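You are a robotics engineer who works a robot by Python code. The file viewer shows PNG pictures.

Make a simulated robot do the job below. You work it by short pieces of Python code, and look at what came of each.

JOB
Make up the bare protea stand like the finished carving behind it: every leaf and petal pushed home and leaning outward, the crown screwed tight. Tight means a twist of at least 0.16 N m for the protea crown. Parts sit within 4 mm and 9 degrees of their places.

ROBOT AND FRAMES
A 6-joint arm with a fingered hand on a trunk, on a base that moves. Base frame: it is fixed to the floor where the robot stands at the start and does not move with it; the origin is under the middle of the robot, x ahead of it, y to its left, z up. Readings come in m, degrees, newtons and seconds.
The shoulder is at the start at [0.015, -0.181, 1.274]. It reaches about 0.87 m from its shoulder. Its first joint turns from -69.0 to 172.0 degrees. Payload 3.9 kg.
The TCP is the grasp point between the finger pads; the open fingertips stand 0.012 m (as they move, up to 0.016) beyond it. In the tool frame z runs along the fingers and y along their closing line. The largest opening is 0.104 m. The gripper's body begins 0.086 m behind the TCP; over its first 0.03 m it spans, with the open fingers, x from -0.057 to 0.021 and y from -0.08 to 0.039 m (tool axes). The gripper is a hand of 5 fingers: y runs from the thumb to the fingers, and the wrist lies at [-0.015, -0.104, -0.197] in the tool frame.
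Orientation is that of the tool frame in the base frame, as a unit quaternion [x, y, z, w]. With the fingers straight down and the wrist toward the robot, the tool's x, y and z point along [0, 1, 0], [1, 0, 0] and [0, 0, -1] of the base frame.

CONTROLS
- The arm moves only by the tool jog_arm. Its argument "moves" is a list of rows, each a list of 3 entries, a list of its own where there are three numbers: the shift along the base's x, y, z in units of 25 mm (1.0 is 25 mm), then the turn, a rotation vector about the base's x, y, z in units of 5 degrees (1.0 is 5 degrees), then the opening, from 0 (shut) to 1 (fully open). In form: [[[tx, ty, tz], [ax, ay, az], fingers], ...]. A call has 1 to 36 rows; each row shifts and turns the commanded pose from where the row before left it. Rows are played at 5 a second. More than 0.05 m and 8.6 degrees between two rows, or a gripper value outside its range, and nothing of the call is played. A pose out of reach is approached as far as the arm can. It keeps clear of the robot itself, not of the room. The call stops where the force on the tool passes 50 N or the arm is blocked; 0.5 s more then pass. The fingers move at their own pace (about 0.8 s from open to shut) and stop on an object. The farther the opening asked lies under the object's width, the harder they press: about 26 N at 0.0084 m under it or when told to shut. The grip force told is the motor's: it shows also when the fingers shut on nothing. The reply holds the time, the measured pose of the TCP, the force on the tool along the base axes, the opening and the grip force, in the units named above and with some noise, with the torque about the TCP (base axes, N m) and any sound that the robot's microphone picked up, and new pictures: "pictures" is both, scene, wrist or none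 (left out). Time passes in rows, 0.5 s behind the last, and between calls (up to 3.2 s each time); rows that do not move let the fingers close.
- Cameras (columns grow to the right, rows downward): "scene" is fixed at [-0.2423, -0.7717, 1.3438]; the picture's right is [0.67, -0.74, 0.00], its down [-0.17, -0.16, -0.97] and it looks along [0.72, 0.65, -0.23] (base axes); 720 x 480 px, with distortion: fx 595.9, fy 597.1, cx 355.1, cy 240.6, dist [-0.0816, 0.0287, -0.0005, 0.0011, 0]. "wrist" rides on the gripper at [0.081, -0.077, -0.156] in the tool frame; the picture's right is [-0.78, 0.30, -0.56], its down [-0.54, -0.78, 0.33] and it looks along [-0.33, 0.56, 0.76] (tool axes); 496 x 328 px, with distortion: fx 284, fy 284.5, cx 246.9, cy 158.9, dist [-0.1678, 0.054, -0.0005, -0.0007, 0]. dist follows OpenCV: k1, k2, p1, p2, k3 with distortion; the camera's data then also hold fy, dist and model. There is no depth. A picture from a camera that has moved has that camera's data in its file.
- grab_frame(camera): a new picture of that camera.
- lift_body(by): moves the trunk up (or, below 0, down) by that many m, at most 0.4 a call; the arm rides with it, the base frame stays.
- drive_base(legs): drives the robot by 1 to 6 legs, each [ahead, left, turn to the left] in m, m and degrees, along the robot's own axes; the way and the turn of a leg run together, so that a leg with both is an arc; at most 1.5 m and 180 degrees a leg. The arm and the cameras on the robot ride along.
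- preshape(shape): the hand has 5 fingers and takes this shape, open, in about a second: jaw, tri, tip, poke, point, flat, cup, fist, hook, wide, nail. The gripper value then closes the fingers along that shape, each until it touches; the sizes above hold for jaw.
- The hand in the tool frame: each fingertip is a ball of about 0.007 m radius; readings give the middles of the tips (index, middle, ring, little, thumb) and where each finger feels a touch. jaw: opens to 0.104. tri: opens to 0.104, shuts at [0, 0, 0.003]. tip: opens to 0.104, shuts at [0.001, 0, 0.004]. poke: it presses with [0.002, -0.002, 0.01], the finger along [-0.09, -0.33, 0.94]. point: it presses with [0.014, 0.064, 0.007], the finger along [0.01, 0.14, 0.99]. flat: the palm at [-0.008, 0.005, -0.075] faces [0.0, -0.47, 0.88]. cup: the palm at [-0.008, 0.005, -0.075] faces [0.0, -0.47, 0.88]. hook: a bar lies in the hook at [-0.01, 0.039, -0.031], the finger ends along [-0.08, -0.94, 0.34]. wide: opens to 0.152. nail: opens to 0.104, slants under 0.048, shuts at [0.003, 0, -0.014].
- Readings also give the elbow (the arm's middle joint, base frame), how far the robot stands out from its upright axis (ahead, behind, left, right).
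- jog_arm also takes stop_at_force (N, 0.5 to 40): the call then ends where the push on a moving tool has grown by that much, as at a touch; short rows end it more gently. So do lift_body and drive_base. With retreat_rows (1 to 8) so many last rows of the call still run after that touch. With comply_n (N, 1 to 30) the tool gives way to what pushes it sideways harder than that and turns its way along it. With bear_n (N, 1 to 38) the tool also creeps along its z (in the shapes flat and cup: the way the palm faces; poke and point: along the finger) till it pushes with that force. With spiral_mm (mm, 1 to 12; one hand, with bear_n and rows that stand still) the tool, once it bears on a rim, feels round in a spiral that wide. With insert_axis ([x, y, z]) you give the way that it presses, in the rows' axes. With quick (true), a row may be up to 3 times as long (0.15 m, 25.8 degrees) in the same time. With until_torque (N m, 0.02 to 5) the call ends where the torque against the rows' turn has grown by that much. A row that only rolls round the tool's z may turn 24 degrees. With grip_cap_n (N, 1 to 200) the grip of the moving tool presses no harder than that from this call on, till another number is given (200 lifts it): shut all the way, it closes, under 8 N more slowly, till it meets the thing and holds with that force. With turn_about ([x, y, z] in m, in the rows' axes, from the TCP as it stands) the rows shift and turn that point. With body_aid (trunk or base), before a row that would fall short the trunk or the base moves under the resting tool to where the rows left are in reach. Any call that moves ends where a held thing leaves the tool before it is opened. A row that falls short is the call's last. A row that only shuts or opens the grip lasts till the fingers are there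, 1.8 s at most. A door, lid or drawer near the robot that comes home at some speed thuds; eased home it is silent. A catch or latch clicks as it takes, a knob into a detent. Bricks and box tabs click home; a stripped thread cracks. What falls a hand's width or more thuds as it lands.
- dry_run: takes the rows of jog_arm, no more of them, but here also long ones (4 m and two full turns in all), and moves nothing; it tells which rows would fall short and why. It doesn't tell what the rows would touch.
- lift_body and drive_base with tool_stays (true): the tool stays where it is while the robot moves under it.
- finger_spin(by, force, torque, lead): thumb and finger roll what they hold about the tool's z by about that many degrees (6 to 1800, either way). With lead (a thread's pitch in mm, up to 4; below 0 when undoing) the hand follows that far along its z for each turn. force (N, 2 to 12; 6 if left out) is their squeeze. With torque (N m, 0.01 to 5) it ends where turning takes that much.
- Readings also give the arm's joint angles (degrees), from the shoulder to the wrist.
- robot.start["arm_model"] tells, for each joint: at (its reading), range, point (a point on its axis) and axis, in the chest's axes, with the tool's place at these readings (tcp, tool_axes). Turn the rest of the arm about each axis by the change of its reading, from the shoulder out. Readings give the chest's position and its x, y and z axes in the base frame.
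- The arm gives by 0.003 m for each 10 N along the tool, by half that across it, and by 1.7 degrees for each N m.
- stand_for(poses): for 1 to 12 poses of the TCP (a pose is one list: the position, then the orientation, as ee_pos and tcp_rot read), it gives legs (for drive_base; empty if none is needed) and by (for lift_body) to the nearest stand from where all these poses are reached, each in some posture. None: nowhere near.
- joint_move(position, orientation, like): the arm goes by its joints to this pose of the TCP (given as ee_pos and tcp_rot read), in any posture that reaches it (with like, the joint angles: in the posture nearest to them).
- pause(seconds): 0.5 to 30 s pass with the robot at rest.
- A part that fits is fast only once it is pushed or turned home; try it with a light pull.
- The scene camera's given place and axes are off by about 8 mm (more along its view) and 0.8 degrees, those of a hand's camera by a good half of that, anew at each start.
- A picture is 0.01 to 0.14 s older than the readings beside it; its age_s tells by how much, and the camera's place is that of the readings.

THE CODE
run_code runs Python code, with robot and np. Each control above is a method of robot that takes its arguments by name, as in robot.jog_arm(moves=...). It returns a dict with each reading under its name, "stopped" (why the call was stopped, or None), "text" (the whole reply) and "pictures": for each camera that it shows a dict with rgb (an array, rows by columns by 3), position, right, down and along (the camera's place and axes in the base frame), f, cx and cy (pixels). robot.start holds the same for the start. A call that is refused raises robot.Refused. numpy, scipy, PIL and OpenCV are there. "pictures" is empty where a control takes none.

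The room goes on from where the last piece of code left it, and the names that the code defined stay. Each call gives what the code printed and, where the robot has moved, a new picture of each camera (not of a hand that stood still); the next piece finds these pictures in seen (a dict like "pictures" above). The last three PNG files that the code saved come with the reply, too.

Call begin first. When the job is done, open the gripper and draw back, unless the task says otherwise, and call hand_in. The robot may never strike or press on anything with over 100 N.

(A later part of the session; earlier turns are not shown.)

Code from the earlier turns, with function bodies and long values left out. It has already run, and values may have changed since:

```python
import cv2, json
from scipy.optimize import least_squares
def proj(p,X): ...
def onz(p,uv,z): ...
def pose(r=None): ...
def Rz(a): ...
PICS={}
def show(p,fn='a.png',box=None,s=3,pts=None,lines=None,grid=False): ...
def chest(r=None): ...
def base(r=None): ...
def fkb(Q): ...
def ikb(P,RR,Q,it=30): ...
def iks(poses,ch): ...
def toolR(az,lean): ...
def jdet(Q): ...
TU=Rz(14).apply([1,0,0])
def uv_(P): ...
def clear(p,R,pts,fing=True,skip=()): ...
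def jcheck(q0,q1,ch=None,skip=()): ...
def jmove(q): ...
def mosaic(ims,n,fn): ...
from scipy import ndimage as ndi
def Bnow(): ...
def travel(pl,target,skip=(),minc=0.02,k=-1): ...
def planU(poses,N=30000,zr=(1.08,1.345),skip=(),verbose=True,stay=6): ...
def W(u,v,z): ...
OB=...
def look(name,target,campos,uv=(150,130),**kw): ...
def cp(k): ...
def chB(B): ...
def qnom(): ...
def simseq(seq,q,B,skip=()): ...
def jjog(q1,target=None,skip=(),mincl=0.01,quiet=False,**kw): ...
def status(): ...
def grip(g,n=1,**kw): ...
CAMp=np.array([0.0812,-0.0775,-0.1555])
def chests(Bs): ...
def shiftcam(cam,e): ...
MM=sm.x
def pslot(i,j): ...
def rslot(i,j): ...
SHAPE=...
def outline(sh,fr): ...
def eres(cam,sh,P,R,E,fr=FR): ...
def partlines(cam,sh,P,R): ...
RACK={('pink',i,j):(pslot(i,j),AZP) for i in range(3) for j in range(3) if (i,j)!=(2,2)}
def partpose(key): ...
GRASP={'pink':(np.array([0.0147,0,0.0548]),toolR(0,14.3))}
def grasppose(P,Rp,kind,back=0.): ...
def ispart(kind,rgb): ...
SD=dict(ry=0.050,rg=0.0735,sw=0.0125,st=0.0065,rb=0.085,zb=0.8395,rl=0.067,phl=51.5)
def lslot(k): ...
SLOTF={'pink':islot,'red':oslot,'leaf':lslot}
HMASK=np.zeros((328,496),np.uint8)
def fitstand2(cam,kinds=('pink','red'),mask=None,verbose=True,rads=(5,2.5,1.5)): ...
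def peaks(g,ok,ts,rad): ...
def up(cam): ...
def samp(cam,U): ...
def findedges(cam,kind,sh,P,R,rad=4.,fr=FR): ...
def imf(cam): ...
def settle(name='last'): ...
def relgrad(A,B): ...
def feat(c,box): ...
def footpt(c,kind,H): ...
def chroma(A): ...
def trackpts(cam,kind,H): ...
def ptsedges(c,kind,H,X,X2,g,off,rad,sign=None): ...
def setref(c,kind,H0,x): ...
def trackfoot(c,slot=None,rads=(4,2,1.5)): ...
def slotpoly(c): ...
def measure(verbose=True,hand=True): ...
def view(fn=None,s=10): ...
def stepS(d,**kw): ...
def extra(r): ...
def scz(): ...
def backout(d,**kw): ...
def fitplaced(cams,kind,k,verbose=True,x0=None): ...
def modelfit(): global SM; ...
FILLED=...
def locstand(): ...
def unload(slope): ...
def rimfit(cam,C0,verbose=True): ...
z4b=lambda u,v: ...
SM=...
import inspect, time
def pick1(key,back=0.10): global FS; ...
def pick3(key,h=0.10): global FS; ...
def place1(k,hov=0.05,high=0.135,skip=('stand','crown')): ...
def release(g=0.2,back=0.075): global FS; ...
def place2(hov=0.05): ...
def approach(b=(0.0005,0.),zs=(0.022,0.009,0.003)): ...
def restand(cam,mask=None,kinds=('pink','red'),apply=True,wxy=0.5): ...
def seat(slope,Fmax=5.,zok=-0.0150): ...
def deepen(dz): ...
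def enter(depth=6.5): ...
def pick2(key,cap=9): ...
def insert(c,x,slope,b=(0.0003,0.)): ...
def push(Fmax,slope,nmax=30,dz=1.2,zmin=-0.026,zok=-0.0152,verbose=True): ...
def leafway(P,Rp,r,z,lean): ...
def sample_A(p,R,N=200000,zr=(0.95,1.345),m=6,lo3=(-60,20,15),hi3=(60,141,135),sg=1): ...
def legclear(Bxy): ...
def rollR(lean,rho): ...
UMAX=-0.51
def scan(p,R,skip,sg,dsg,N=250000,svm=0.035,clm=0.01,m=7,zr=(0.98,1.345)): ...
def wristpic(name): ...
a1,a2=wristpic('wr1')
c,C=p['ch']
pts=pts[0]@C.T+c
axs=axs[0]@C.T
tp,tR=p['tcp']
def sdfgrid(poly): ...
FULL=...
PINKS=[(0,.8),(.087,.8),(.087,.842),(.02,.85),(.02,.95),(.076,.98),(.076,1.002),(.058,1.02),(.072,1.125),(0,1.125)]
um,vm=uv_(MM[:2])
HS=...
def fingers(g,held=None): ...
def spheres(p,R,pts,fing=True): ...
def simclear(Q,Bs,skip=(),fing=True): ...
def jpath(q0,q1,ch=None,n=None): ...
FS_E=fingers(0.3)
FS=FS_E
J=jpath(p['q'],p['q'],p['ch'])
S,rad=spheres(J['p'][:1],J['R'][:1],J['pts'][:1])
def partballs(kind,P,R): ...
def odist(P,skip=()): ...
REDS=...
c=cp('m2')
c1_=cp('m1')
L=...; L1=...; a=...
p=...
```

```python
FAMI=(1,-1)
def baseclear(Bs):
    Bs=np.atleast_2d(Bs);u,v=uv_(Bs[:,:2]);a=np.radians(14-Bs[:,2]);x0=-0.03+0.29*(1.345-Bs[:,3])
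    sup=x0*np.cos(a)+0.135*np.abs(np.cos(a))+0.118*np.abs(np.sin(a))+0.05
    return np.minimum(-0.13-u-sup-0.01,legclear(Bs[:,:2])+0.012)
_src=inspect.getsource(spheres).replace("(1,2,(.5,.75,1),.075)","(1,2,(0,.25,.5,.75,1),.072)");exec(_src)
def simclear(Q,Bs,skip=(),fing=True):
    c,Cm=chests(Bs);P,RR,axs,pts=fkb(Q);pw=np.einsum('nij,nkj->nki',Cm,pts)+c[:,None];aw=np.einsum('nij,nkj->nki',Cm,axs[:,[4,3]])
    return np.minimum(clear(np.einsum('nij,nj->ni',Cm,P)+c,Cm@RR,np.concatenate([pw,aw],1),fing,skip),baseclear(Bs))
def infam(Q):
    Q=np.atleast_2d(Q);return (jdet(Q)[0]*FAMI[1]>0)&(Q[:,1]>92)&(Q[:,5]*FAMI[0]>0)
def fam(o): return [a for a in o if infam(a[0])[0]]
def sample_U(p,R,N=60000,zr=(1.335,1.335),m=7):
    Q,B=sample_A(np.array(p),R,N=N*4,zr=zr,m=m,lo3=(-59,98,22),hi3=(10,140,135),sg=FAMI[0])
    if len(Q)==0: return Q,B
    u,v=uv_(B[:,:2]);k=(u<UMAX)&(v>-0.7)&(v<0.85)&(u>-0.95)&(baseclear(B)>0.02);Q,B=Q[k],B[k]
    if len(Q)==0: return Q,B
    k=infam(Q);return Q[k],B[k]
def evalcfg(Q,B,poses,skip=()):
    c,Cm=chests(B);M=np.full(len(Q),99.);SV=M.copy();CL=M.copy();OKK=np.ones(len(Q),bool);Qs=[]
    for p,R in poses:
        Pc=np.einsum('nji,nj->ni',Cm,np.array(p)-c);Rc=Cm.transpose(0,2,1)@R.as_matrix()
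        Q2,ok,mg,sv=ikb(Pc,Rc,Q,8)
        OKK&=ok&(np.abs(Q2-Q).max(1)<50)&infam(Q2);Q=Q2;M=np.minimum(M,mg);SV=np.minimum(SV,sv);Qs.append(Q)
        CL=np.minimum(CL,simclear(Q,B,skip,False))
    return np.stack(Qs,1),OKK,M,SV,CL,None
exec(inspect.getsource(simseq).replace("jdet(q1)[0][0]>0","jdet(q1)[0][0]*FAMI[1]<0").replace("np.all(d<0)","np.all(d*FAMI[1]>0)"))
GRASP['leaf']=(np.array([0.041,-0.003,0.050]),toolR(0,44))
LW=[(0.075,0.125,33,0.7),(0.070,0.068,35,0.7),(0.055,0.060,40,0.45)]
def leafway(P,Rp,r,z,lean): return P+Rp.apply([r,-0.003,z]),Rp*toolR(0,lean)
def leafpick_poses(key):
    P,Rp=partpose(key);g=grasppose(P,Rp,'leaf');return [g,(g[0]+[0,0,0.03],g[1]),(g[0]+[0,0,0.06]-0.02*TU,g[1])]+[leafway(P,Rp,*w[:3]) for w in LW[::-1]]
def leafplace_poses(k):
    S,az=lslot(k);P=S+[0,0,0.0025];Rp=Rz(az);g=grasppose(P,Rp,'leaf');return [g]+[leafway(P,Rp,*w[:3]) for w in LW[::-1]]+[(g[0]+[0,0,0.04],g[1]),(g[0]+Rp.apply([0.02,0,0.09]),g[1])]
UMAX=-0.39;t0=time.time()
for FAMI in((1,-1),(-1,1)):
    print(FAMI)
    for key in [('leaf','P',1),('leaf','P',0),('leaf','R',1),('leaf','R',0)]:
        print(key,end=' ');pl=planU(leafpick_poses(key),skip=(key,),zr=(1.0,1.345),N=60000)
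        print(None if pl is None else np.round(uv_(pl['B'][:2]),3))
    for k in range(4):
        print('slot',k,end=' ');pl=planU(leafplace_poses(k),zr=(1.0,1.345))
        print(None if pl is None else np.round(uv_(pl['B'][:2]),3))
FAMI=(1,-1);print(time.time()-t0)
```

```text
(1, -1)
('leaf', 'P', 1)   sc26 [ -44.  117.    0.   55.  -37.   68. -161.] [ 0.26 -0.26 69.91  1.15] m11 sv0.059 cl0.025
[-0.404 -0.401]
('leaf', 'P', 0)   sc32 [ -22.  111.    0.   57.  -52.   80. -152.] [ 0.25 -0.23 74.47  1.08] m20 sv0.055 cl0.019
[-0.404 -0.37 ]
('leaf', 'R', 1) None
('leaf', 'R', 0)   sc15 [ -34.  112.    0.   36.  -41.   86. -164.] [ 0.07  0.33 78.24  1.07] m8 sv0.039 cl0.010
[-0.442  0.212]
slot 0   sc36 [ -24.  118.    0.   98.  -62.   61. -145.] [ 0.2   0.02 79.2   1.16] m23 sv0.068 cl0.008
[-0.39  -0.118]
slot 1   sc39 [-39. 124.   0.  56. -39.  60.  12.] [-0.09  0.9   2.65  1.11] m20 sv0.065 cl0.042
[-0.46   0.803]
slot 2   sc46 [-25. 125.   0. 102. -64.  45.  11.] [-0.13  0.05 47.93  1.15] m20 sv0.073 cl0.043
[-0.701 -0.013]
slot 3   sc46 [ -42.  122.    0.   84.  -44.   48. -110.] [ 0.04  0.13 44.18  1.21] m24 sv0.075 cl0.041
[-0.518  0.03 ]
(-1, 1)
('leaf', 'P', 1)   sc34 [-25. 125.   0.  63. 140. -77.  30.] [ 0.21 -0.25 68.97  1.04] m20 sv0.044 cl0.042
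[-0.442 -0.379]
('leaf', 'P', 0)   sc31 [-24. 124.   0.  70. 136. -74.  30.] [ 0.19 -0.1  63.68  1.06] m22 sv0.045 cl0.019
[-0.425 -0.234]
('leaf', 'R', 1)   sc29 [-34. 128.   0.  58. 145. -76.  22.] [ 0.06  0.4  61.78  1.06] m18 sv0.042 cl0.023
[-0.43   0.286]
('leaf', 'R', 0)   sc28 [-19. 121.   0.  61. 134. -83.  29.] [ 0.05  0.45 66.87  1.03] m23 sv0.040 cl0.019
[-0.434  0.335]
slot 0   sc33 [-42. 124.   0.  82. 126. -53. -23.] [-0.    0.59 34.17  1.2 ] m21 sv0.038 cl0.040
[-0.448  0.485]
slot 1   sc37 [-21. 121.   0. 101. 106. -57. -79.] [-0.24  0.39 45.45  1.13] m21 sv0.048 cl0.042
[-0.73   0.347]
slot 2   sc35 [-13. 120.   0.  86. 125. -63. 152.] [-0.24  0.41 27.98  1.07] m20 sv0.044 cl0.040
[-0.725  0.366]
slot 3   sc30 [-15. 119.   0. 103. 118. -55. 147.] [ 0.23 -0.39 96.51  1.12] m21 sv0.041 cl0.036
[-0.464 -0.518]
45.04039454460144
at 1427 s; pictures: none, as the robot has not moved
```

```python
FAMI=(-1,1);p,R=pose();B=Bnow();print(qnom().round(0))
cands=[]
for az in range(-180,180,30):
  for dp in([0,0,0.05],[0.0,0.08,0.05],[0.05,0.1,0.1]):
    for q,m,s in fam(iks([(p+dp,toolR(az,20))],chB(B))[0]):
        J=jcheck(qnom(),q,chB(B));cands.append((min(m,20)+300*s-0.02*np.abs(q-qnom()).sum(),az,q.round(0),round(m),round(s,3),J['cl'].min().round(2),J['p'][:,2].min().round(2),np.linalg.norm(J['p']-p,axis=1).max().round(2)))
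cands.sort(key=lambda a:-a[0])
for a in cands[:5]: print(a)
```

```text
[-33. 127.   0.  80. -78.  86. -46.]
(np.float64(25.697129916654674), 120, array([ -16.,  121.,    0.,   89.,  133.,  -85., -138.]), 26, np.float64(0.053), np.float64(0.27), np.float64(1.08), np.float64(0.39))
(np.float64(24.866294459484827), 60, array([ -9., 131.,   0., 101., 146., -66., -72.]), 16, np.float64(0.059), np.float64(0.28), np.float64(1.09), np.float64(0.41))
(np.float64(24.443375940357917), -120, array([ -4., 129.,   0., 118., 110., -78., 133.]), 18, np.float64(0.062), np.float64(0.27), np.float64(1.09), np.float64(0.35))
(np.float64(24.10504096864277), 30, array([ -1., 122.,   0., 108., 130., -63., -33.]), 25, np.float64(0.043), np.float64(0.28), np.float64(1.09), np.float64(0.4))
(np.float64(24.01073650716843), 90, array([ -14.,  118.,    0.,   87.,  135.,  -81., -111.]), 29, np.float64(0.045), np.float64(0.28), np.float64(1.08), np.float64(0.39))
at 1427 s; pictures: none, as the robot has not moved
```

```python
FAMI=(1,-1)
qa=np.array([-22,122,0,95,110,28,-40.]);qb=np.array([-22,122,0,95,110,-35,-40.]);qm=np.array([-22,122,0,95,-70,32,-40.])
for q0,q1 in((qnom(),qm),(qm,qa),(qa,qb)):
    J=jcheck(q0,q1,chB(Bnow()));print(J['same'],round(J['sv'],3),J['cl'].min().round(2),J['p'].min(0).round(2),J['p'].max(0).round(2),jdet(q1)[0])
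jjog(qm);jjog(qa)
jmove(qb);FAMI=(-1,1);status();print(infam(qnom()))
```

```text
True 0.065 0.29 [ 0.18 -0.52  1.08] [ 0.39 -0.42  1.15] [-0.0003]
True 0.047 0.27 [ 0.39 -0.55  1.15] [ 0.48 -0.38  1.32] [-0.0002]
False 0.001 0.31 [ 0.3  -0.57  1.13] [ 0.46 -0.55  1.3 ] [0.0002]
t1430 p [ 0.3935 -0.425   1.1481] F [-0.5, -0.5, -0.3] T [-0.02, 0.02, 0.01] gap 0.032 gf 0.1 J [-28.5, 123.4, 0.0, 89.0, -60.6, 29.7, -48.7] 
t1437 p [ 0.4545 -0.5541  1.3028] F [-0.1, 1.7, 0.1] T [0.0, -0.01, -0.03] gap 0.032 gf 0.0 J [-31.9, 125.9, 0.0, 87.4, 107.3, 33.5, -31.3] 
t1439 p [ 0.2942 -0.5431  1.1457] F [-0.6, 0.4, 0.6] T [-0.01, -0.03, 0.0] gap 0.032 gf 0.1 J [-21.1, 120.5, 0.0, 96.3, 106.1, -35.2, -37.6] 
Traceback (most recent call last):
  File "code142", line 7, in <module>
    jmove(qb);FAMI=(-1,1);status();print(infam(qnom()))
                          ~~~~~~^^
  File "code34", line 4, in status
    S,rad=spheres(P@C.T+c,C@RR,pts@C.T+c,True);D=(odist(S)-rad)[0]
          ~~~~~~~^^^^^^^^^^^^^^^^^^^^^^^^^^^^^
IndexError: index 6 is out of bounds for axis 1 with size 6
at 1439 s; pictures: scene, wrist
```

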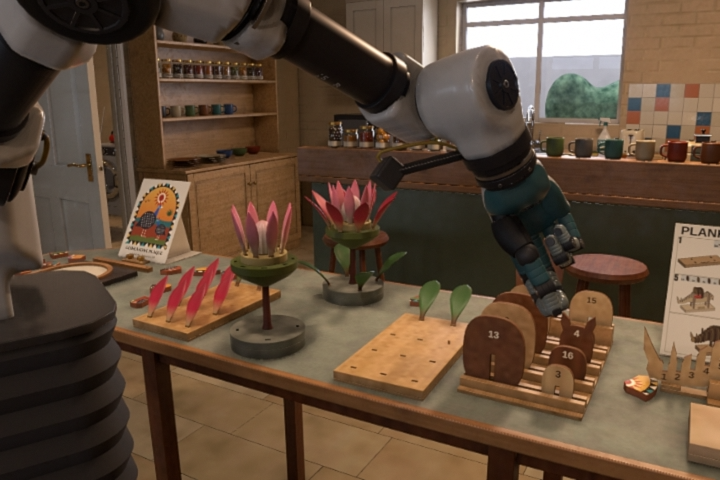

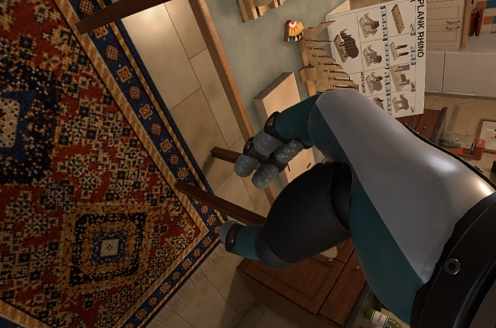

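```python
def status():
    q=qnom();B=Bnow();p,R=pose()
    print('base',np.round(B,3),'uv',np.round(uv_(B[:2]),3),'baseclear %.3f'%baseclear(B)[0],'arm clear %.3f'%simclear(q[None],B[None],(),False)[0],'q',q.round(0),'tcp',p.round(4),'fam',infam(q)[0])
status();UMAX=-0.51
print(np.round(uv_(onz(seen['wrist'],(80,27),0.0)),3),np.round(uv_(onz(seen['wrist'],(177,185),0.0)),3))
look('leg',W(-0.11,0.24,0.3),W(-0.45,-0.22,1.1),uv=(130,160));show(PICS['leg'],'a.png',(0,0,330,328),3,grid=20)
```

```text
base [ -0.023   0.1   -14.9     1.296] uv [-0.587  0.014] baseclear 0.216 arm clear 0.216 q [-21. 120.   0.  96. 106. -35. -38.] tcp [ 0.2942 -0.5431  1.1457] fam True
[-0.07  -0.554] [-0.082 -1.442]
  sc44 [ -49.  131.    0.   87. -148.  -38.  -86.] [-0.22  0.26  3.44  1.25] [ 0.2493 -0.06    0.9304] [-0.1457  0.3905 -0.909 ]
route clearance 0.195 [('lift', 1.3), ('xy', [-0.22, 0.26]), ('turn', 3.44), ('lift', 1.25)]
  left over [ 0.0008 -0.0001  0.0028] 0.8
t1456 p [ 0.2459 -0.059   0.9342] F [-0.5, 0.9, 0.2] T [-0.01, 0.01, 0.0] gap 0.032 gf 0.0 J [-51.5, 132.9, 0.0, 84.6, -146.5, -39.5, -85.3]
at 1457 s; pictures: scene, wrist, a.png
```

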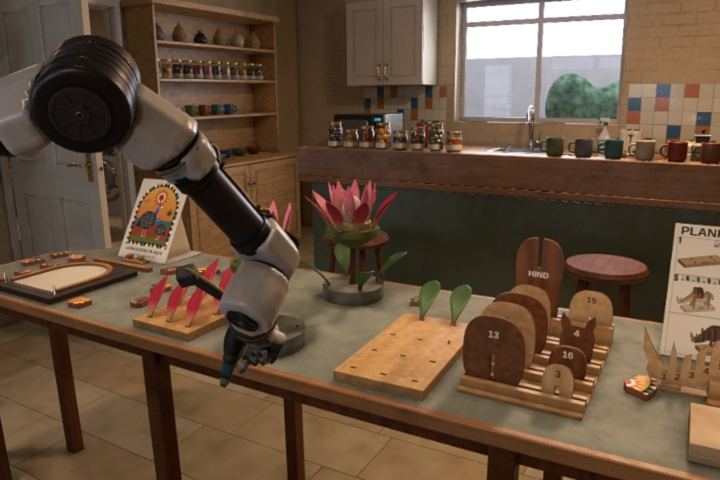

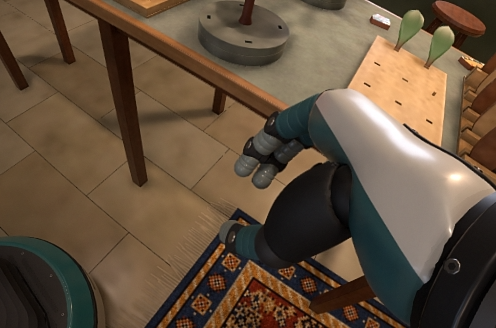

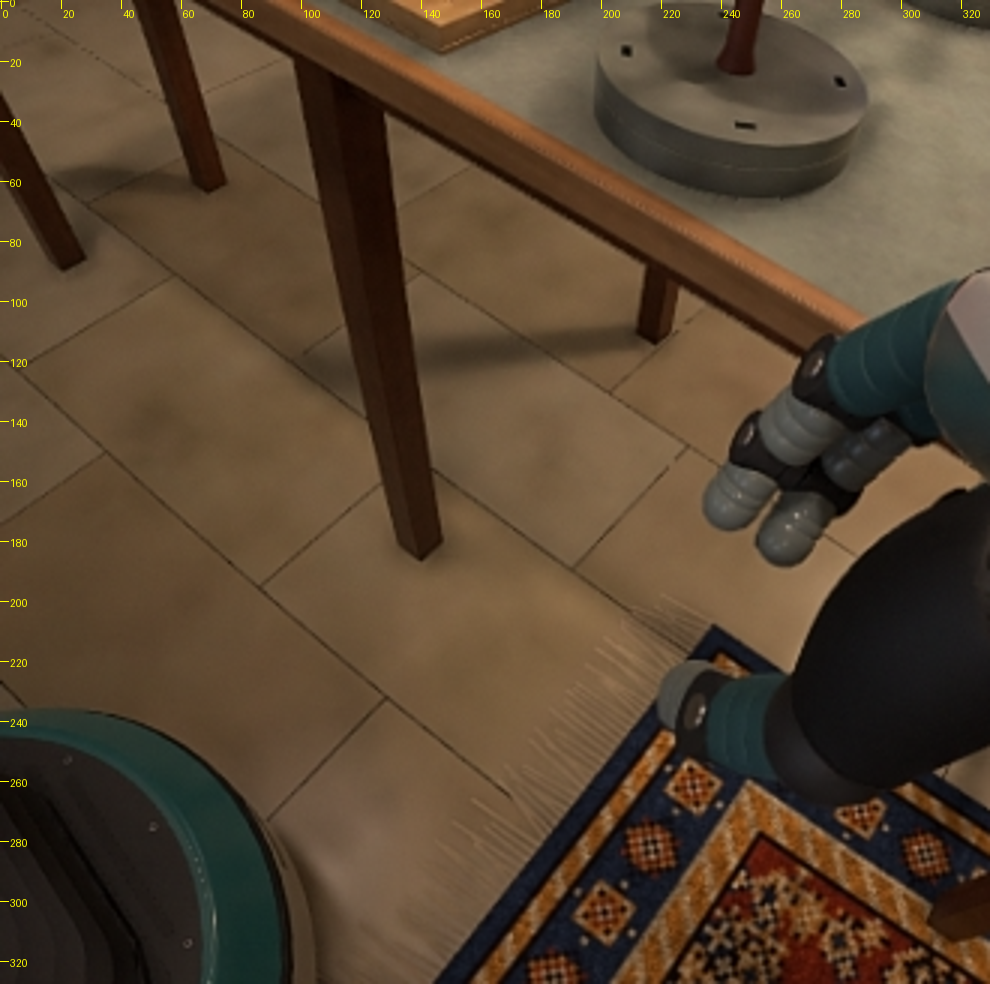

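```python
c=cp('leg')
for uv in[(132,180),(140,186),(147,180)]: print(np.round(uv_(onz(c,uv,0.)),3))
for uv in[(100,13),(200,70),(260,107)]: print('edge',np.round(uv_(onz(c,uv,0.795)),3))
for z in(0.15,0.2,0.25,0.3): print(z,[np.linalg.norm(onz(c,uv,z)[:2]-base()[:2]).round(3) for uv in[(0,236),(40,237),(70,251),(88,272),(97,300),(96,327)]])
def baselines(c):
    a=np.linspace(0,2*np.pi,90);L=[proj(c,np.r_[SM[:2],SD['zb']]+SD['rb']*np.c_[np.cos(a),np.sin(a),0*a])]
    for k in range(4):
        S,az=lslot(k);L.append(proj(c,S+Rz(az).apply([[a*SD['st']/2,b*SD['sw']/2,0] for a,b in((-1,-1),(-1,1),(1,1),(1,-1),(-1,-1))])))
    return L
look('b1',W(0,0,0.87),W(-0.2,-0.1,1.06),uv=(130,160),minc=0.035)
look('b2',W(0,0,0.87),W(-0.02,-0.22,1.08),uv=(130,160),minc=0.035)
mosaic([show(cp(n),None,(20,30,260,290),4,lines=baselines(cp(n))) for n in('b1','b2')],2,'a.png')
```

```text
[-0.074  0.342]
[-0.074  0.295]
[-0.034  0.292]
edge [-0.123  0.257]
edge [-0.128  0.001]
edge [-0.133 -0.122]
0.15 [np.float64(0.297), np.float64(0.294), np.float64(0.294), np.float64(0.293), np.float64(0.288), np.float64(0.279)]
0.2 [np.float64(0.274), np.float64(0.283), np.float64(0.293), np.float64(0.298), np.float64(0.298), np.float64(0.292)]
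0.25 [np.float64(0.254), np.float64(0.275), np.float64(0.294), np.float64(0.305), np.float64(0.309), np.float64(0.304)]
0.3 [np.float64(0.238), np.float64(0.27), np.float64(0.297), np.float64(0.313), np.float64(0.32), np.float64(0.317)]
  sc48 [ -43.  125.    0.   73. -130.  -30.  -62.] [-0.17  0.44 10.21  1.15] [0.4822 0.1062 0.8993] [ 0.2085  0.6372 -0.7419]
route clearance 0.045 [('lift', 1.34), ('xy', [-0.17, 0.44]), ('turn', 10.21), ('lift', 1.15)]
  left over [ 0.0014 -0.0011 -0.0025] 0.3
t1469 p [0.4822 0.1056 0.8987] F [-0.1, 0.3, 0.5] T [0.04, 0.01, 0.01] gap 0.032 gf 0.1 J [-46.4, 128.8, 0.0, 69.6, -126.7, -31.0, -61.4] 
  sc45 [ -43.  128.    0.   76. -144.  -51.  -86.] [ 0.    0.05 42.75  1.18] [0.6367 0.1194 0.9318] [-0.3098  0.4045 -0.8605]
route clearance 0.039 [('lift', 1.34), ('xy', [0.0, 0.05]), ('turn', 42.75), ('lift', 1.18)]
  left over [0.0012 0.0012 0.0006] 0.3
t1485 p [0.637  0.121  0.9312] F [0.1, -1.8, -0.5] T [-0.01, -0.03, 0.02] gap 0.032 gf 0.0 J [-49.8, 129.6, 0.0, 69.0, -139.0, -55.6, -88.0]
at 1485 s; pictures: scene, wrist, a.png
```

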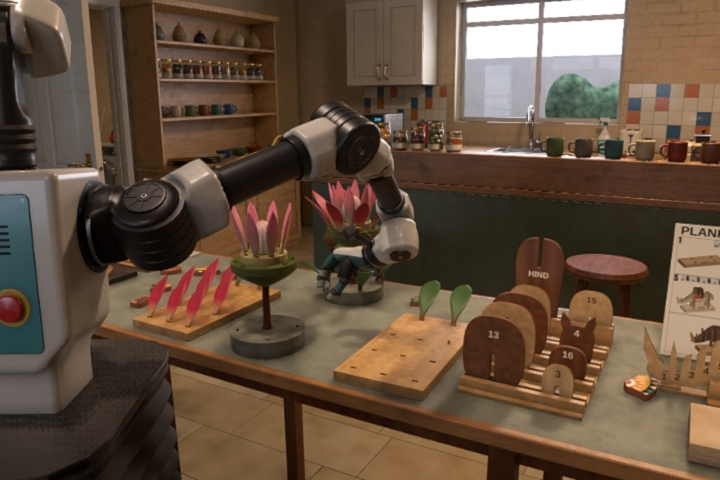

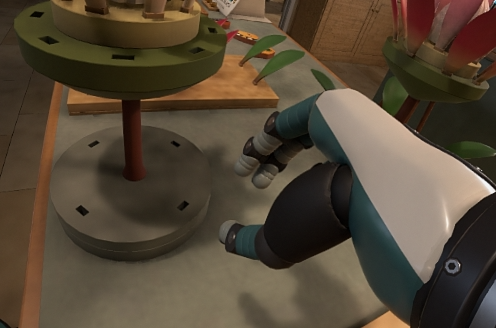

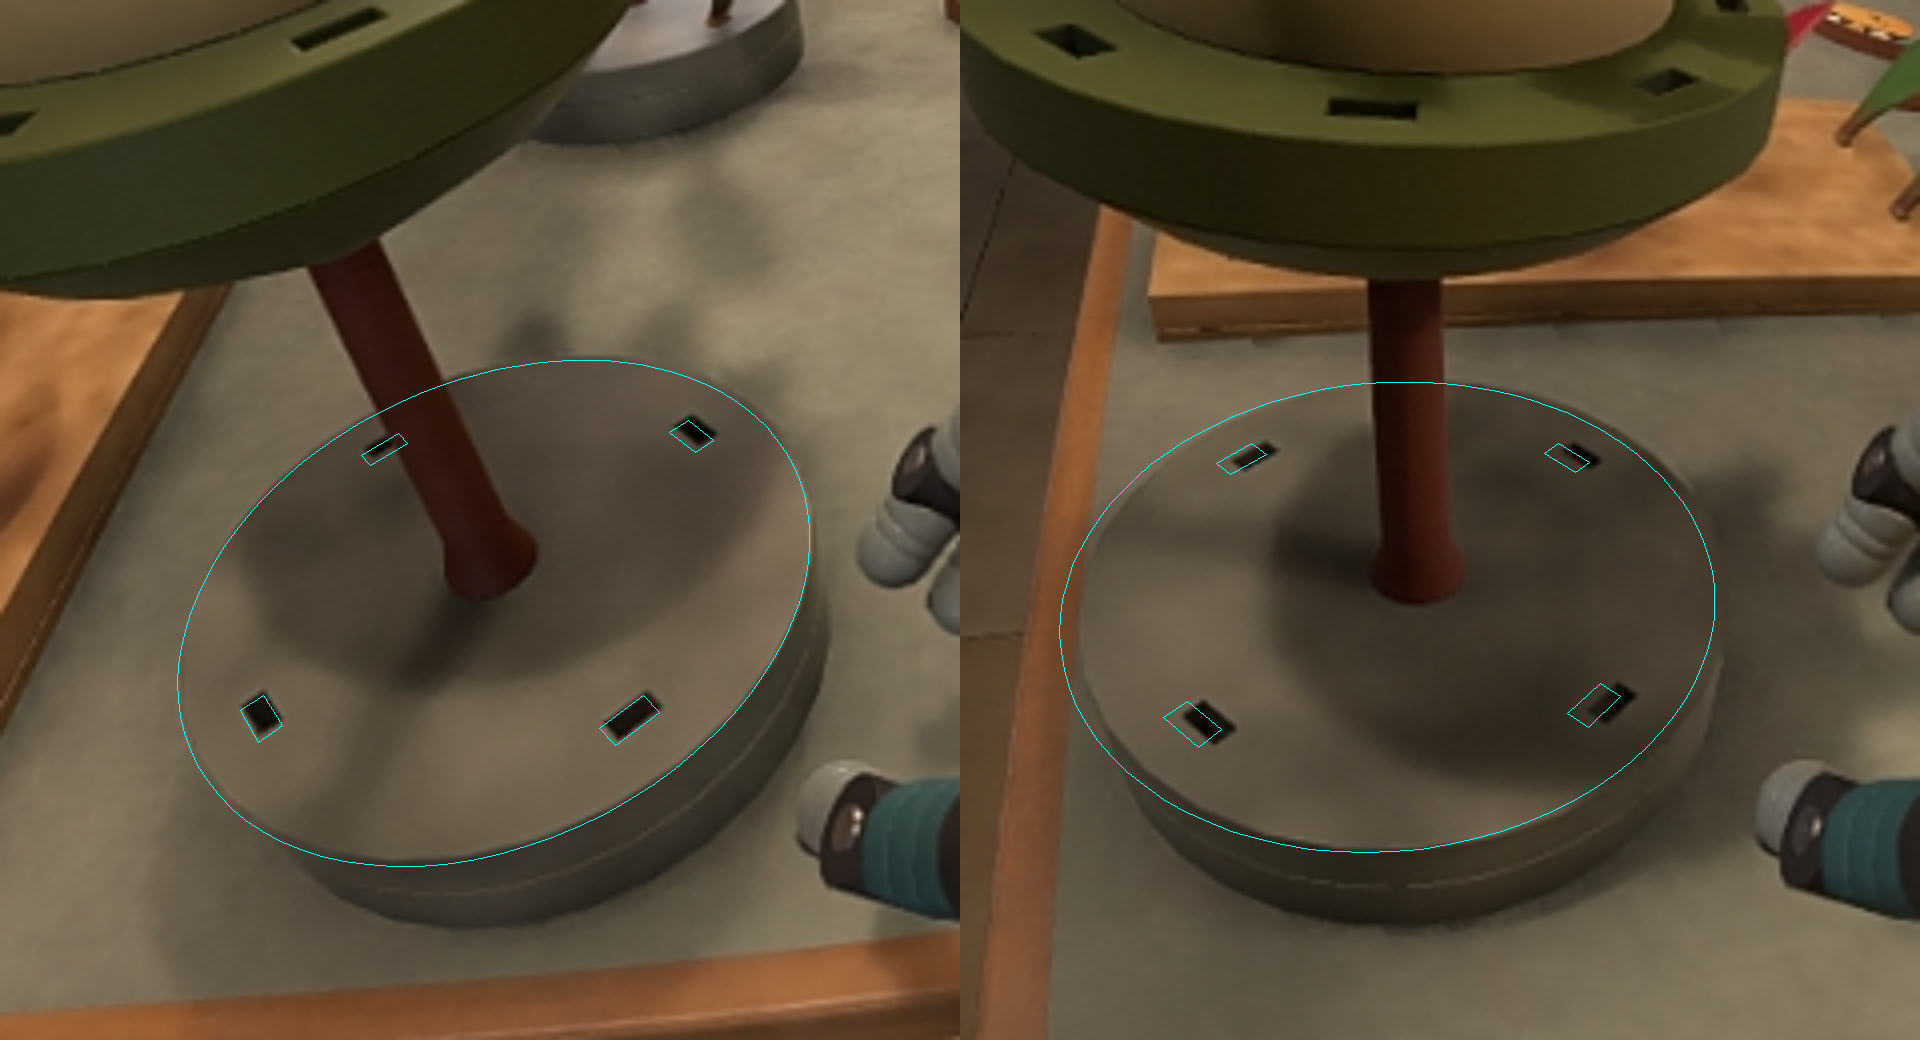

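```python
def legclear(Bxy):
    u,v=uv_(Bxy);return np.minimum(*[np.hypot(np.maximum(0,-0.082-u),np.maximum(0,np.abs(v-v0)-0.035)) for v0 in(0.318,-0.56)])-0.30
def coarse(c,kind='leaf',rad=9,mask=None):
    # shift the camera so that the empty slots lie on dark spots
    I=cv2.GaussianBlur(c['rgb'].astype(np.float32).mean(2),(0,0),1.2);Bg=cv2.medianBlur(c['rgb'].mean(2).astype(np.uint8),15).astype(np.float32);D=np.clip(1-I/(Bg+3),0,1)
    if mask is not None: D[mask>0]=0
    Ps=np.array([SLOTF[kind](k)[0] for k in range(4 if kind=='leaf' else 8) if (kind,k) not in FILLED]);U=proj(c,Ps);ts=np.arange(-rad,rad+.1,0.5);gx,gy=np.meshgrid(ts,ts)
    sc=sum(ndi.map_coordinates(D,[u[1]+gy,u[0]+gx],order=1) for u in U)-0.0005*(gx**2+gy**2);j,i=np.unravel_index(sc.argmax(),sc.shape);d=np.array([ts[i],ts[j]])
    e=least_squares(lambda e:np.r_[(proj(shiftcam(c,np.r_[e,0,0,0]),Ps)-U-d).ravel(),e/0.01],np.zeros(3),x_scale=.001).x
    return shiftcam(c,np.r_[e,0,0,0]),d,sc.max()
names=['leg','b1','b2','o1','o2'];cams0=[cp(n) for n in names];[up(c) for c in cams0];cams=[]
for n,c in zip(names,cams0):
    c2,d,s=coarse(c,mask=HMASK);print(n,d,round(s,2));cams.append(fitstand2(c2,('leaf',),mask=HMASK,rads=(3,2,1.5)))
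ims=[]
for c in cams[1:3]:
    ims.append(show(c,None,(40,100,240,270),5,pts=c['dbg'][1],lines=baselines(c)[1:]))
mosaic(ims,2,'a.png')
```

```text
leg [0. 0.] 1.59
stand fit [ 0  0 22  0  0 42] [ 1.9  2.  -1.6] [-0.02  0.02  0.  ] med 0.11
b1 [ 0. -1.] 2.96
stand fit [ 0  0 34  0  0 43] [ 0.4  1.1 -1.3] [0.   0.02 0.04] med 0.17
b2 [ 4.  -0.5] 2.9
stand fit [ 0  0 38  0  0 48] [ 0.1  0.3 -0.3] [-0.02 -0.01  0.01] med 0.13
o1 [ 1.5 -2.5] 1.42
stand fit [ 0  0 28  0  0 24] [-0.4 -0.4  0.1] [-0.    0.01 -0.  ] med 0.11
o2 [0.  0.5] 2.14
stand fit [ 0  0 30  0  0 36] [ 0.  -1.  -1.3] [ 0.01 -0.01  0.01] med 0.16
at 1485 s; pictures: a.png
```

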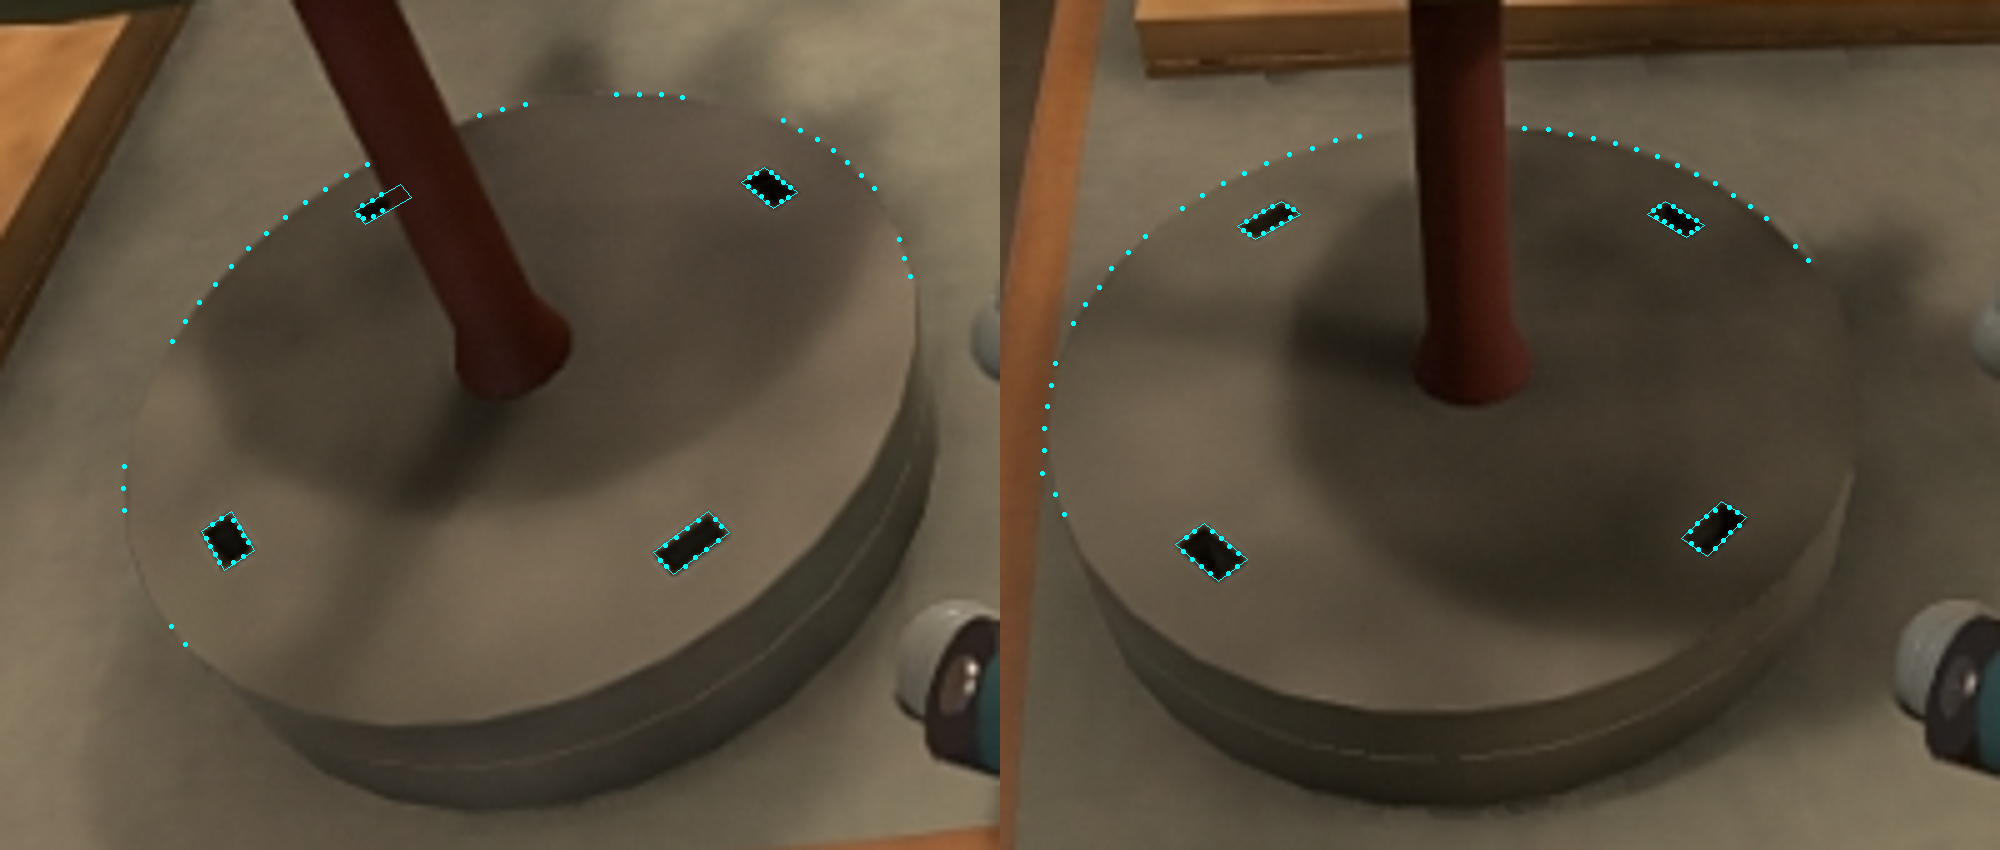

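```python
data=[]
for n,c0,c in zip(names,cams0,cams):
    d=[c['dbg'][:5]]
    if n!='leg':
        cg=fitstand2(c,('red',),mask=HMASK,rads=(4,2,1.5));k=np.abs(cg['dbg'][5])<0.7;d.append([a[k] for a in cg['dbg'][:5]])
    data.append([np.concatenate([x[i] for x in d]) for i in range(5)])
C=np.r_[SM[:2],0]
def Pmod(P,typ,g):
    P=P.copy();b=(typ%3)==2;Q=P[b]-C;r=np.linalg.norm(Q[:,:2],axis=1)[:,None];Q[:,:2]*=1+np.where(typ[b]==2,g[1],g[0])[:,None]/1000/r;Q[:,2]+=g[2]/1000;P[b]=Q@Rz(g[3]).as_matrix().T+C;return P
def f(y):
    o=[]
    for i,(c0,(P,E,N,typ,Nn)) in enumerate(zip(cams0,data)):
        e=y[4+6*i:10+6*i]/1000;o+=[((proj(shiftcam(c0,e),Pmod(P,typ,y[:4]))-E)*N).sum(1)/np.where(typ>=3,0.3,0.5),e[:3]/0.002,e[3:]/0.004]
    return np.concatenate(o)
s=least_squares(f,np.zeros(34),loss='soft_l1');cov=np.linalg.inv(s.jac.T@s.jac);print(s.x[:4].round(2),np.sqrt(np.diag(cov))[:4].round(2))
for i,n in enumerate(names): e=s.x[4+6*i:10+6*i];print(n,e[:3].round(1),np.degrees(e[3:]/1000).round(2))
```

```text
stand fit [ 0  0  0  0 24  0] [-0.7 -0.4  2.1] [ 0.02 -0.    0.  ] med 0.08
stand fit [ 0 15  0  0 59  0] [ 0.4 -2.   2.4] [ 0.    0.08 -0.01] med 0.21
stand fit [ 0 13  0  0 60  0] [-0.2 -0.6  2. ] [ 0.    0.01 -0.03] med 0.11
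stand fit [ 0 14  0  0 60  0] [-1.   1.4  2.7] [-0.   -0.01  0.02] med 0.13
[ 0.71  0.37  0.6  -0.09] [0.08 0.12 0.27 0.08]
leg [-0.6  0.   0.3] [ 0.01  0.   -0.  ]
b1 [-1.8  0.3  0.5] [-0.05  0.05  0.  ]
b2 [-3.9 -1.5  0.8] [ 0.    0.03 -0.04]
o1 [-2.1 -1.1 -1.8] [-0.09 -0.   -0.09]
o2 [-1.9  0.4  1. ] [ 0.05 -0.09  0.11]
at 1485 s; pictures: none, as the robot has not moved
```

```python
SD['rl']+=0.00071;SD['rb']+=0.00037;SD['zb']+=0.0006;SD['phl']-=0.09;SM[0]+=0.0015
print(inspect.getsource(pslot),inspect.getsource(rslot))
LW0=(0.07,0.16,30,0.7)
def leafpick_poses(key):
    P,Rp=partpose(key);g=grasppose(P,Rp,'leaf');return [g,(g[0]+[0,0,0.03],g[1]),(g[0]+[0,0,0.06]-0.02*TU,g[1])]+[leafway(P,Rp,*w[:3]) for w in LW[::-1]+[LW0]]
def lpick1(key):
    global FS,UMAX
    UMAX=-0.40;FS=fingers(0.7);poses=leafpick_poses(key);pl=planU(poses,skip=(key,),zr=(1.02,1.345),N=90000,stay=0);assert pl is not None
    print(np.round(uv_(pl['B'][:2]),3),pl['Q'].round(0));grip(0.7,2);travel(pl,poses[-1],minc=0.015);status();return pl
key=('leaf','P',1);pl=lpick1(key)
c=settle('lp0');L=[]
for k in RACK:
    if k[0]=='leaf' and k[1]==key[1]: L+=partlines(c,SHAPE['leaf'],*partpose(k))
show(c,'a.png',(0,0,496,328),3,lines=L)
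```

```text
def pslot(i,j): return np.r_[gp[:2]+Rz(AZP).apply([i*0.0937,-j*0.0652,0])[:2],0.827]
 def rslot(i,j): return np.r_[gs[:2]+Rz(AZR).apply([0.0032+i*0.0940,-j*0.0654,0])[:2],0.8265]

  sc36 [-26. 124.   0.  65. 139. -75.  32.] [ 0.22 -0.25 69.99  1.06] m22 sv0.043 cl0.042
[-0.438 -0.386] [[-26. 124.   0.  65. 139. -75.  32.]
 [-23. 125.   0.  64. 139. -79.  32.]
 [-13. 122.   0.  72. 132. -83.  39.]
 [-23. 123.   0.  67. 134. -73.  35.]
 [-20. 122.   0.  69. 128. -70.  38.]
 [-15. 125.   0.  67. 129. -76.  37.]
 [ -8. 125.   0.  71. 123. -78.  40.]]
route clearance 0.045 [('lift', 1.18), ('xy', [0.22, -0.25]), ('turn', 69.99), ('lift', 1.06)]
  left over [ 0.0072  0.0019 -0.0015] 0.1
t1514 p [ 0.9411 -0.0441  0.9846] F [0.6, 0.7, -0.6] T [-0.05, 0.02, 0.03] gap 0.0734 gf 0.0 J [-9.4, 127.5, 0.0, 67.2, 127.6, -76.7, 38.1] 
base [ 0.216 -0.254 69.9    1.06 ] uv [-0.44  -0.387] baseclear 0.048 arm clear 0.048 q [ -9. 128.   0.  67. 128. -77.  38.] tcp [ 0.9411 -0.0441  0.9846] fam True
at 1515 s; pictures: scene, wrist, a.png
```

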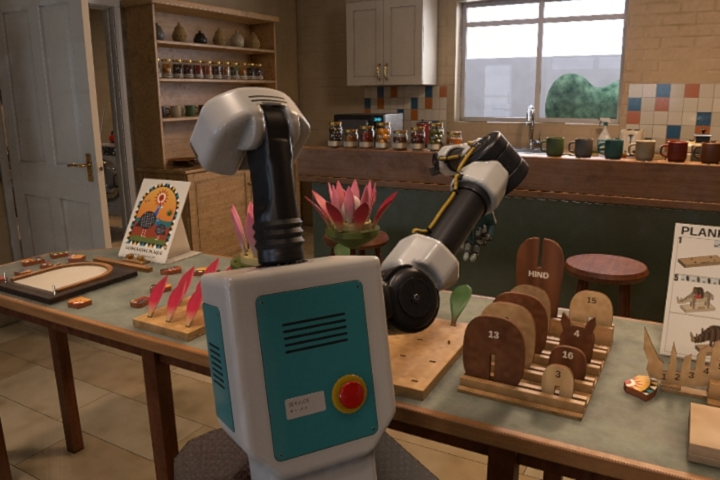

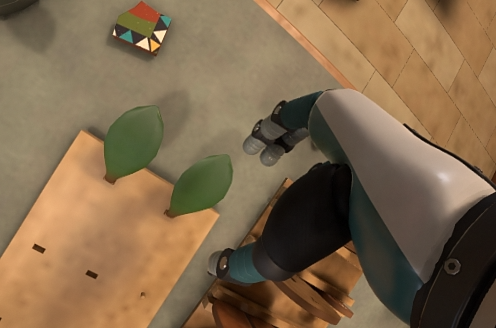

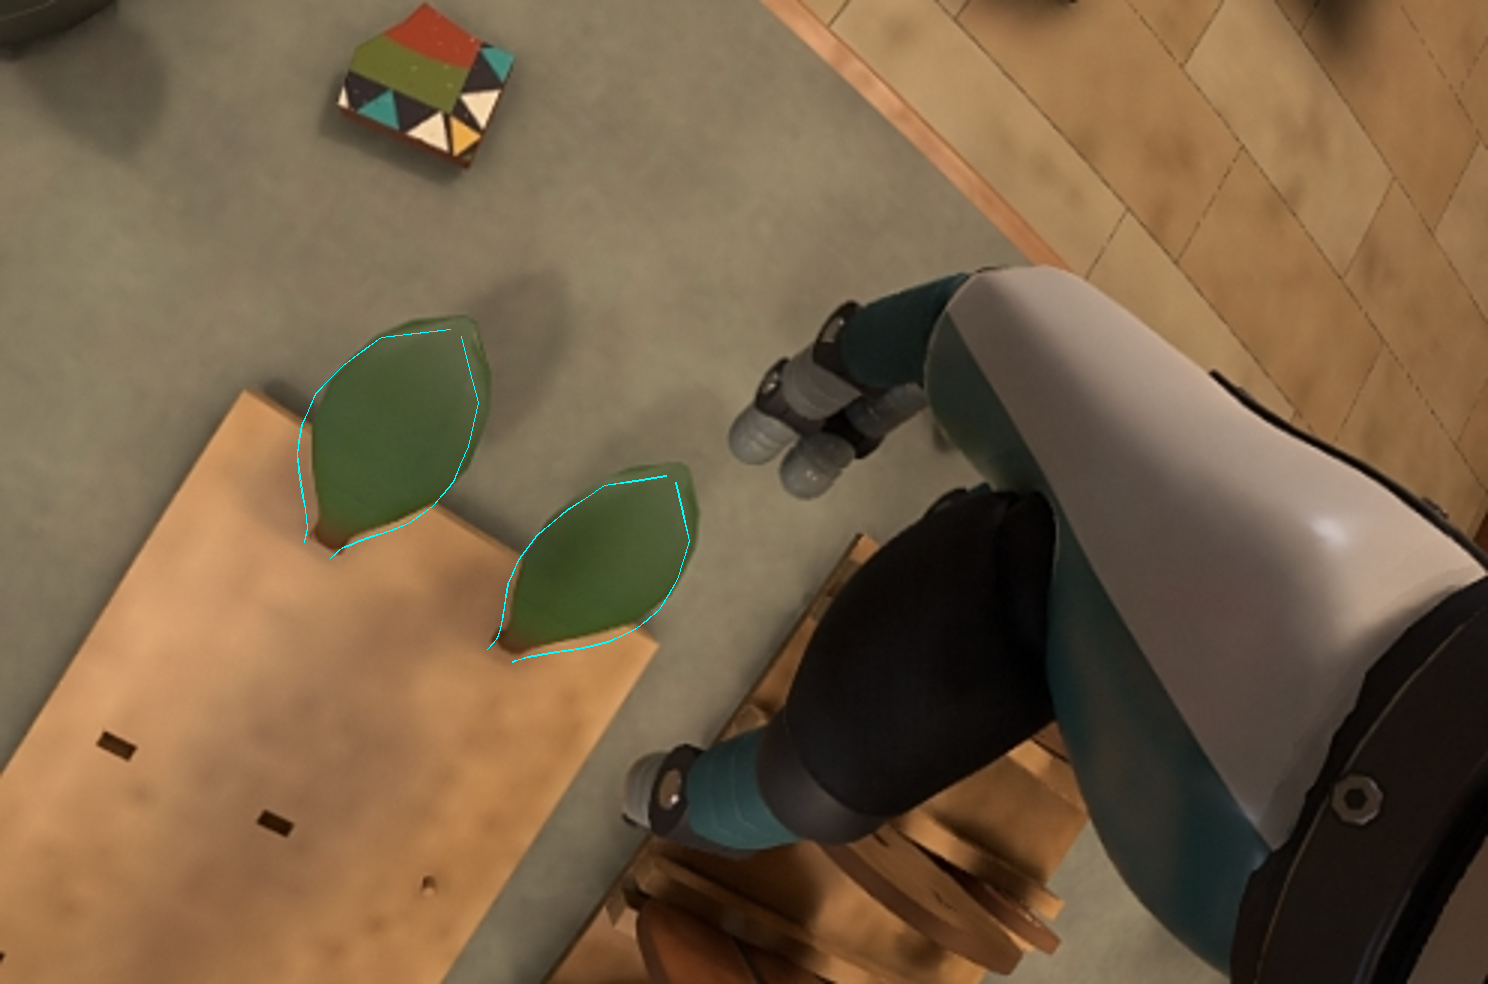

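```python
RS={('pink',i,j):(pslot(i,j),14.6) for i in range(3) for j in range(3) if (i,j)!=(2,2)}
def slotedges(cam,slots,rad,mask=None):
    P=[];Nn=[]
    for S,az in slots:
        er=Rz(az).apply([1,0,0]);et=Rz(az).apply([0,1,0])
        for sg in(-1,1):
            for u in(-.3,-.1,.1,.3): P.append(S+sg*er*SD['st']/2+u*SD['sw']*et);Nn.append(-sg*er)
            for u in(-.15,.15): P.append(S+sg*et*SD['sw']/2+u*SD['st']*er);Nn.append(-sg*et)
    if not P: return np.zeros((0,3)),np.zeros((0,2)),np.zeros((0,2))
    P,Nn=np.array(P),np.array(Nn);d=P-cam['position'];k=d@cam['along']>0.72*np.linalg.norm(d,axis=1);P,Nn=P[k],Nn[k]
    if not len(P): return np.zeros((0,3)),np.zeros((0,2)),np.zeros((0,2))
    U=proj(cam,P);T=proj(cam,P+0.001*np.cross([0,0,1.],Nn))-U;T/=np.linalg.norm(T,axis=1)[:,None]
    N=np.c_[T[:,1],-T[:,0]];N*=np.sign(((proj(cam,P+0.001*Nn)-U)*N).sum(1))[:,None]
    ts=np.arange(-rad,rad+.01,0.25);S=U[:,None]+ts[None,:,None]*N[:,None];n_=N[:,None]
    g=relgrad(samp(cam,S-0.5*n_),samp(cam,S+0.5*n_));A=samp(cam,S-1.6*n_);B=samp(cam,S+1.4*n_)
    t,sc=peaks(g,(A[...,0]>1.2*A[...,1])&(A[...,2]<0.8*A[...,1])&(B.sum(2)<0.65*A.sum(2))&~ispart('red',B)&(g>0.08*np.linalg.norm(A,axis=2)),ts,rad);E=U+t[:,None]*N
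    k=(sc>0)&(U[:,0]>4)&(U[:,1]>4)&(U[:,0]<491)&(U[:,1]<323)
    if mask is not None: k&=mask[np.clip(E[:,1],0,327).astype(int),np.clip(E[:,0],0,495).astype(int)]==0
    return P[k],E[k],N[k]
def fitrack(cam,keys,verbose=True,rads=(7,4,2.5,2),e0=None):
    e=np.zeros(6) if e0 is None else e0.copy();imf(cam)
    keys=[k for k in keys if (lambda u,d:-20<u[0]<330 and -20<u[1]<340 and d>0.1 and abs(d)>0.6*np.linalg.norm(RACK[k][0]-cam['position']))(proj(cam,RACK[k][0]+[0,0,0.04]),(RACK[k][0]-cam['position'])@cam['along'])]
    for rad in rads:
        c=shiftcam(cam,e);Es=[findedges(c,k[0],SHAPE[k[0]],*partpose(k),rad) for k in keys];P,E2,N=slotedges(c,[s for s in RS.values() if np.linalg.norm(s[0]-cam['position'])<0.45],min(rad,4),HMASK)
        def f(e):
            c=shiftcam(cam,e);return np.concatenate([eres(c,SHAPE[k[0]],*partpose(k),E)/0.9 for k,E in zip(keys,Es) if len(E)]+([((proj(c,P)-E2)*N).sum(1)/0.4] if len(P) else [])+[e[:3]/0.0025,e[3:]/0.001])
        s=least_squares(f,e,x_scale=0.001,loss='soft_l1');e=s.x
    if verbose: print('rack fit',[len(E) for E in Es],len(P),(e[:3]*1000).round(1),np.degrees(e[3:]).round(2),'med %.2f'%np.median(np.abs(s.fun[:-6])))
    c=shiftcam(cam,e);c['keys']=keys;c['e']=e;return c
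def racklines(c):
    L=[]
    for k in c['keys']: L+=partlines(c,SHAPE[k[0]],*partpose(k))
    for S,az in RS.values():
        d=S-c['position']
        if d@c['along']>0.72*np.linalg.norm(d): L.append(proj(c,S+Rz(az).apply([[a*SD['st']/2,b*SD['sw']/2,0] for a,b in((-1,-1),(-1,1),(1,1),(1,-1),(-1,-1))])))
    return L
def locrack(kind='pink',name='last'):
    c=settle(name);return fitrack(c,[k for k in RACK if np.linalg.norm(RACK[k][0]-c['position'])<0.45])
c=fitrack(cp('lp0'),[k for k in RACK if k[1]=='P']);show(c,'a.png',(0,80,260,328),5,lines=racklines(c))
```

```text
rack fit [79, 77] 24 [-5.1 -0.5  2.7] [-0.01  0.2   0.02] med 0.44
at 1515 s; pictures: a.png
```

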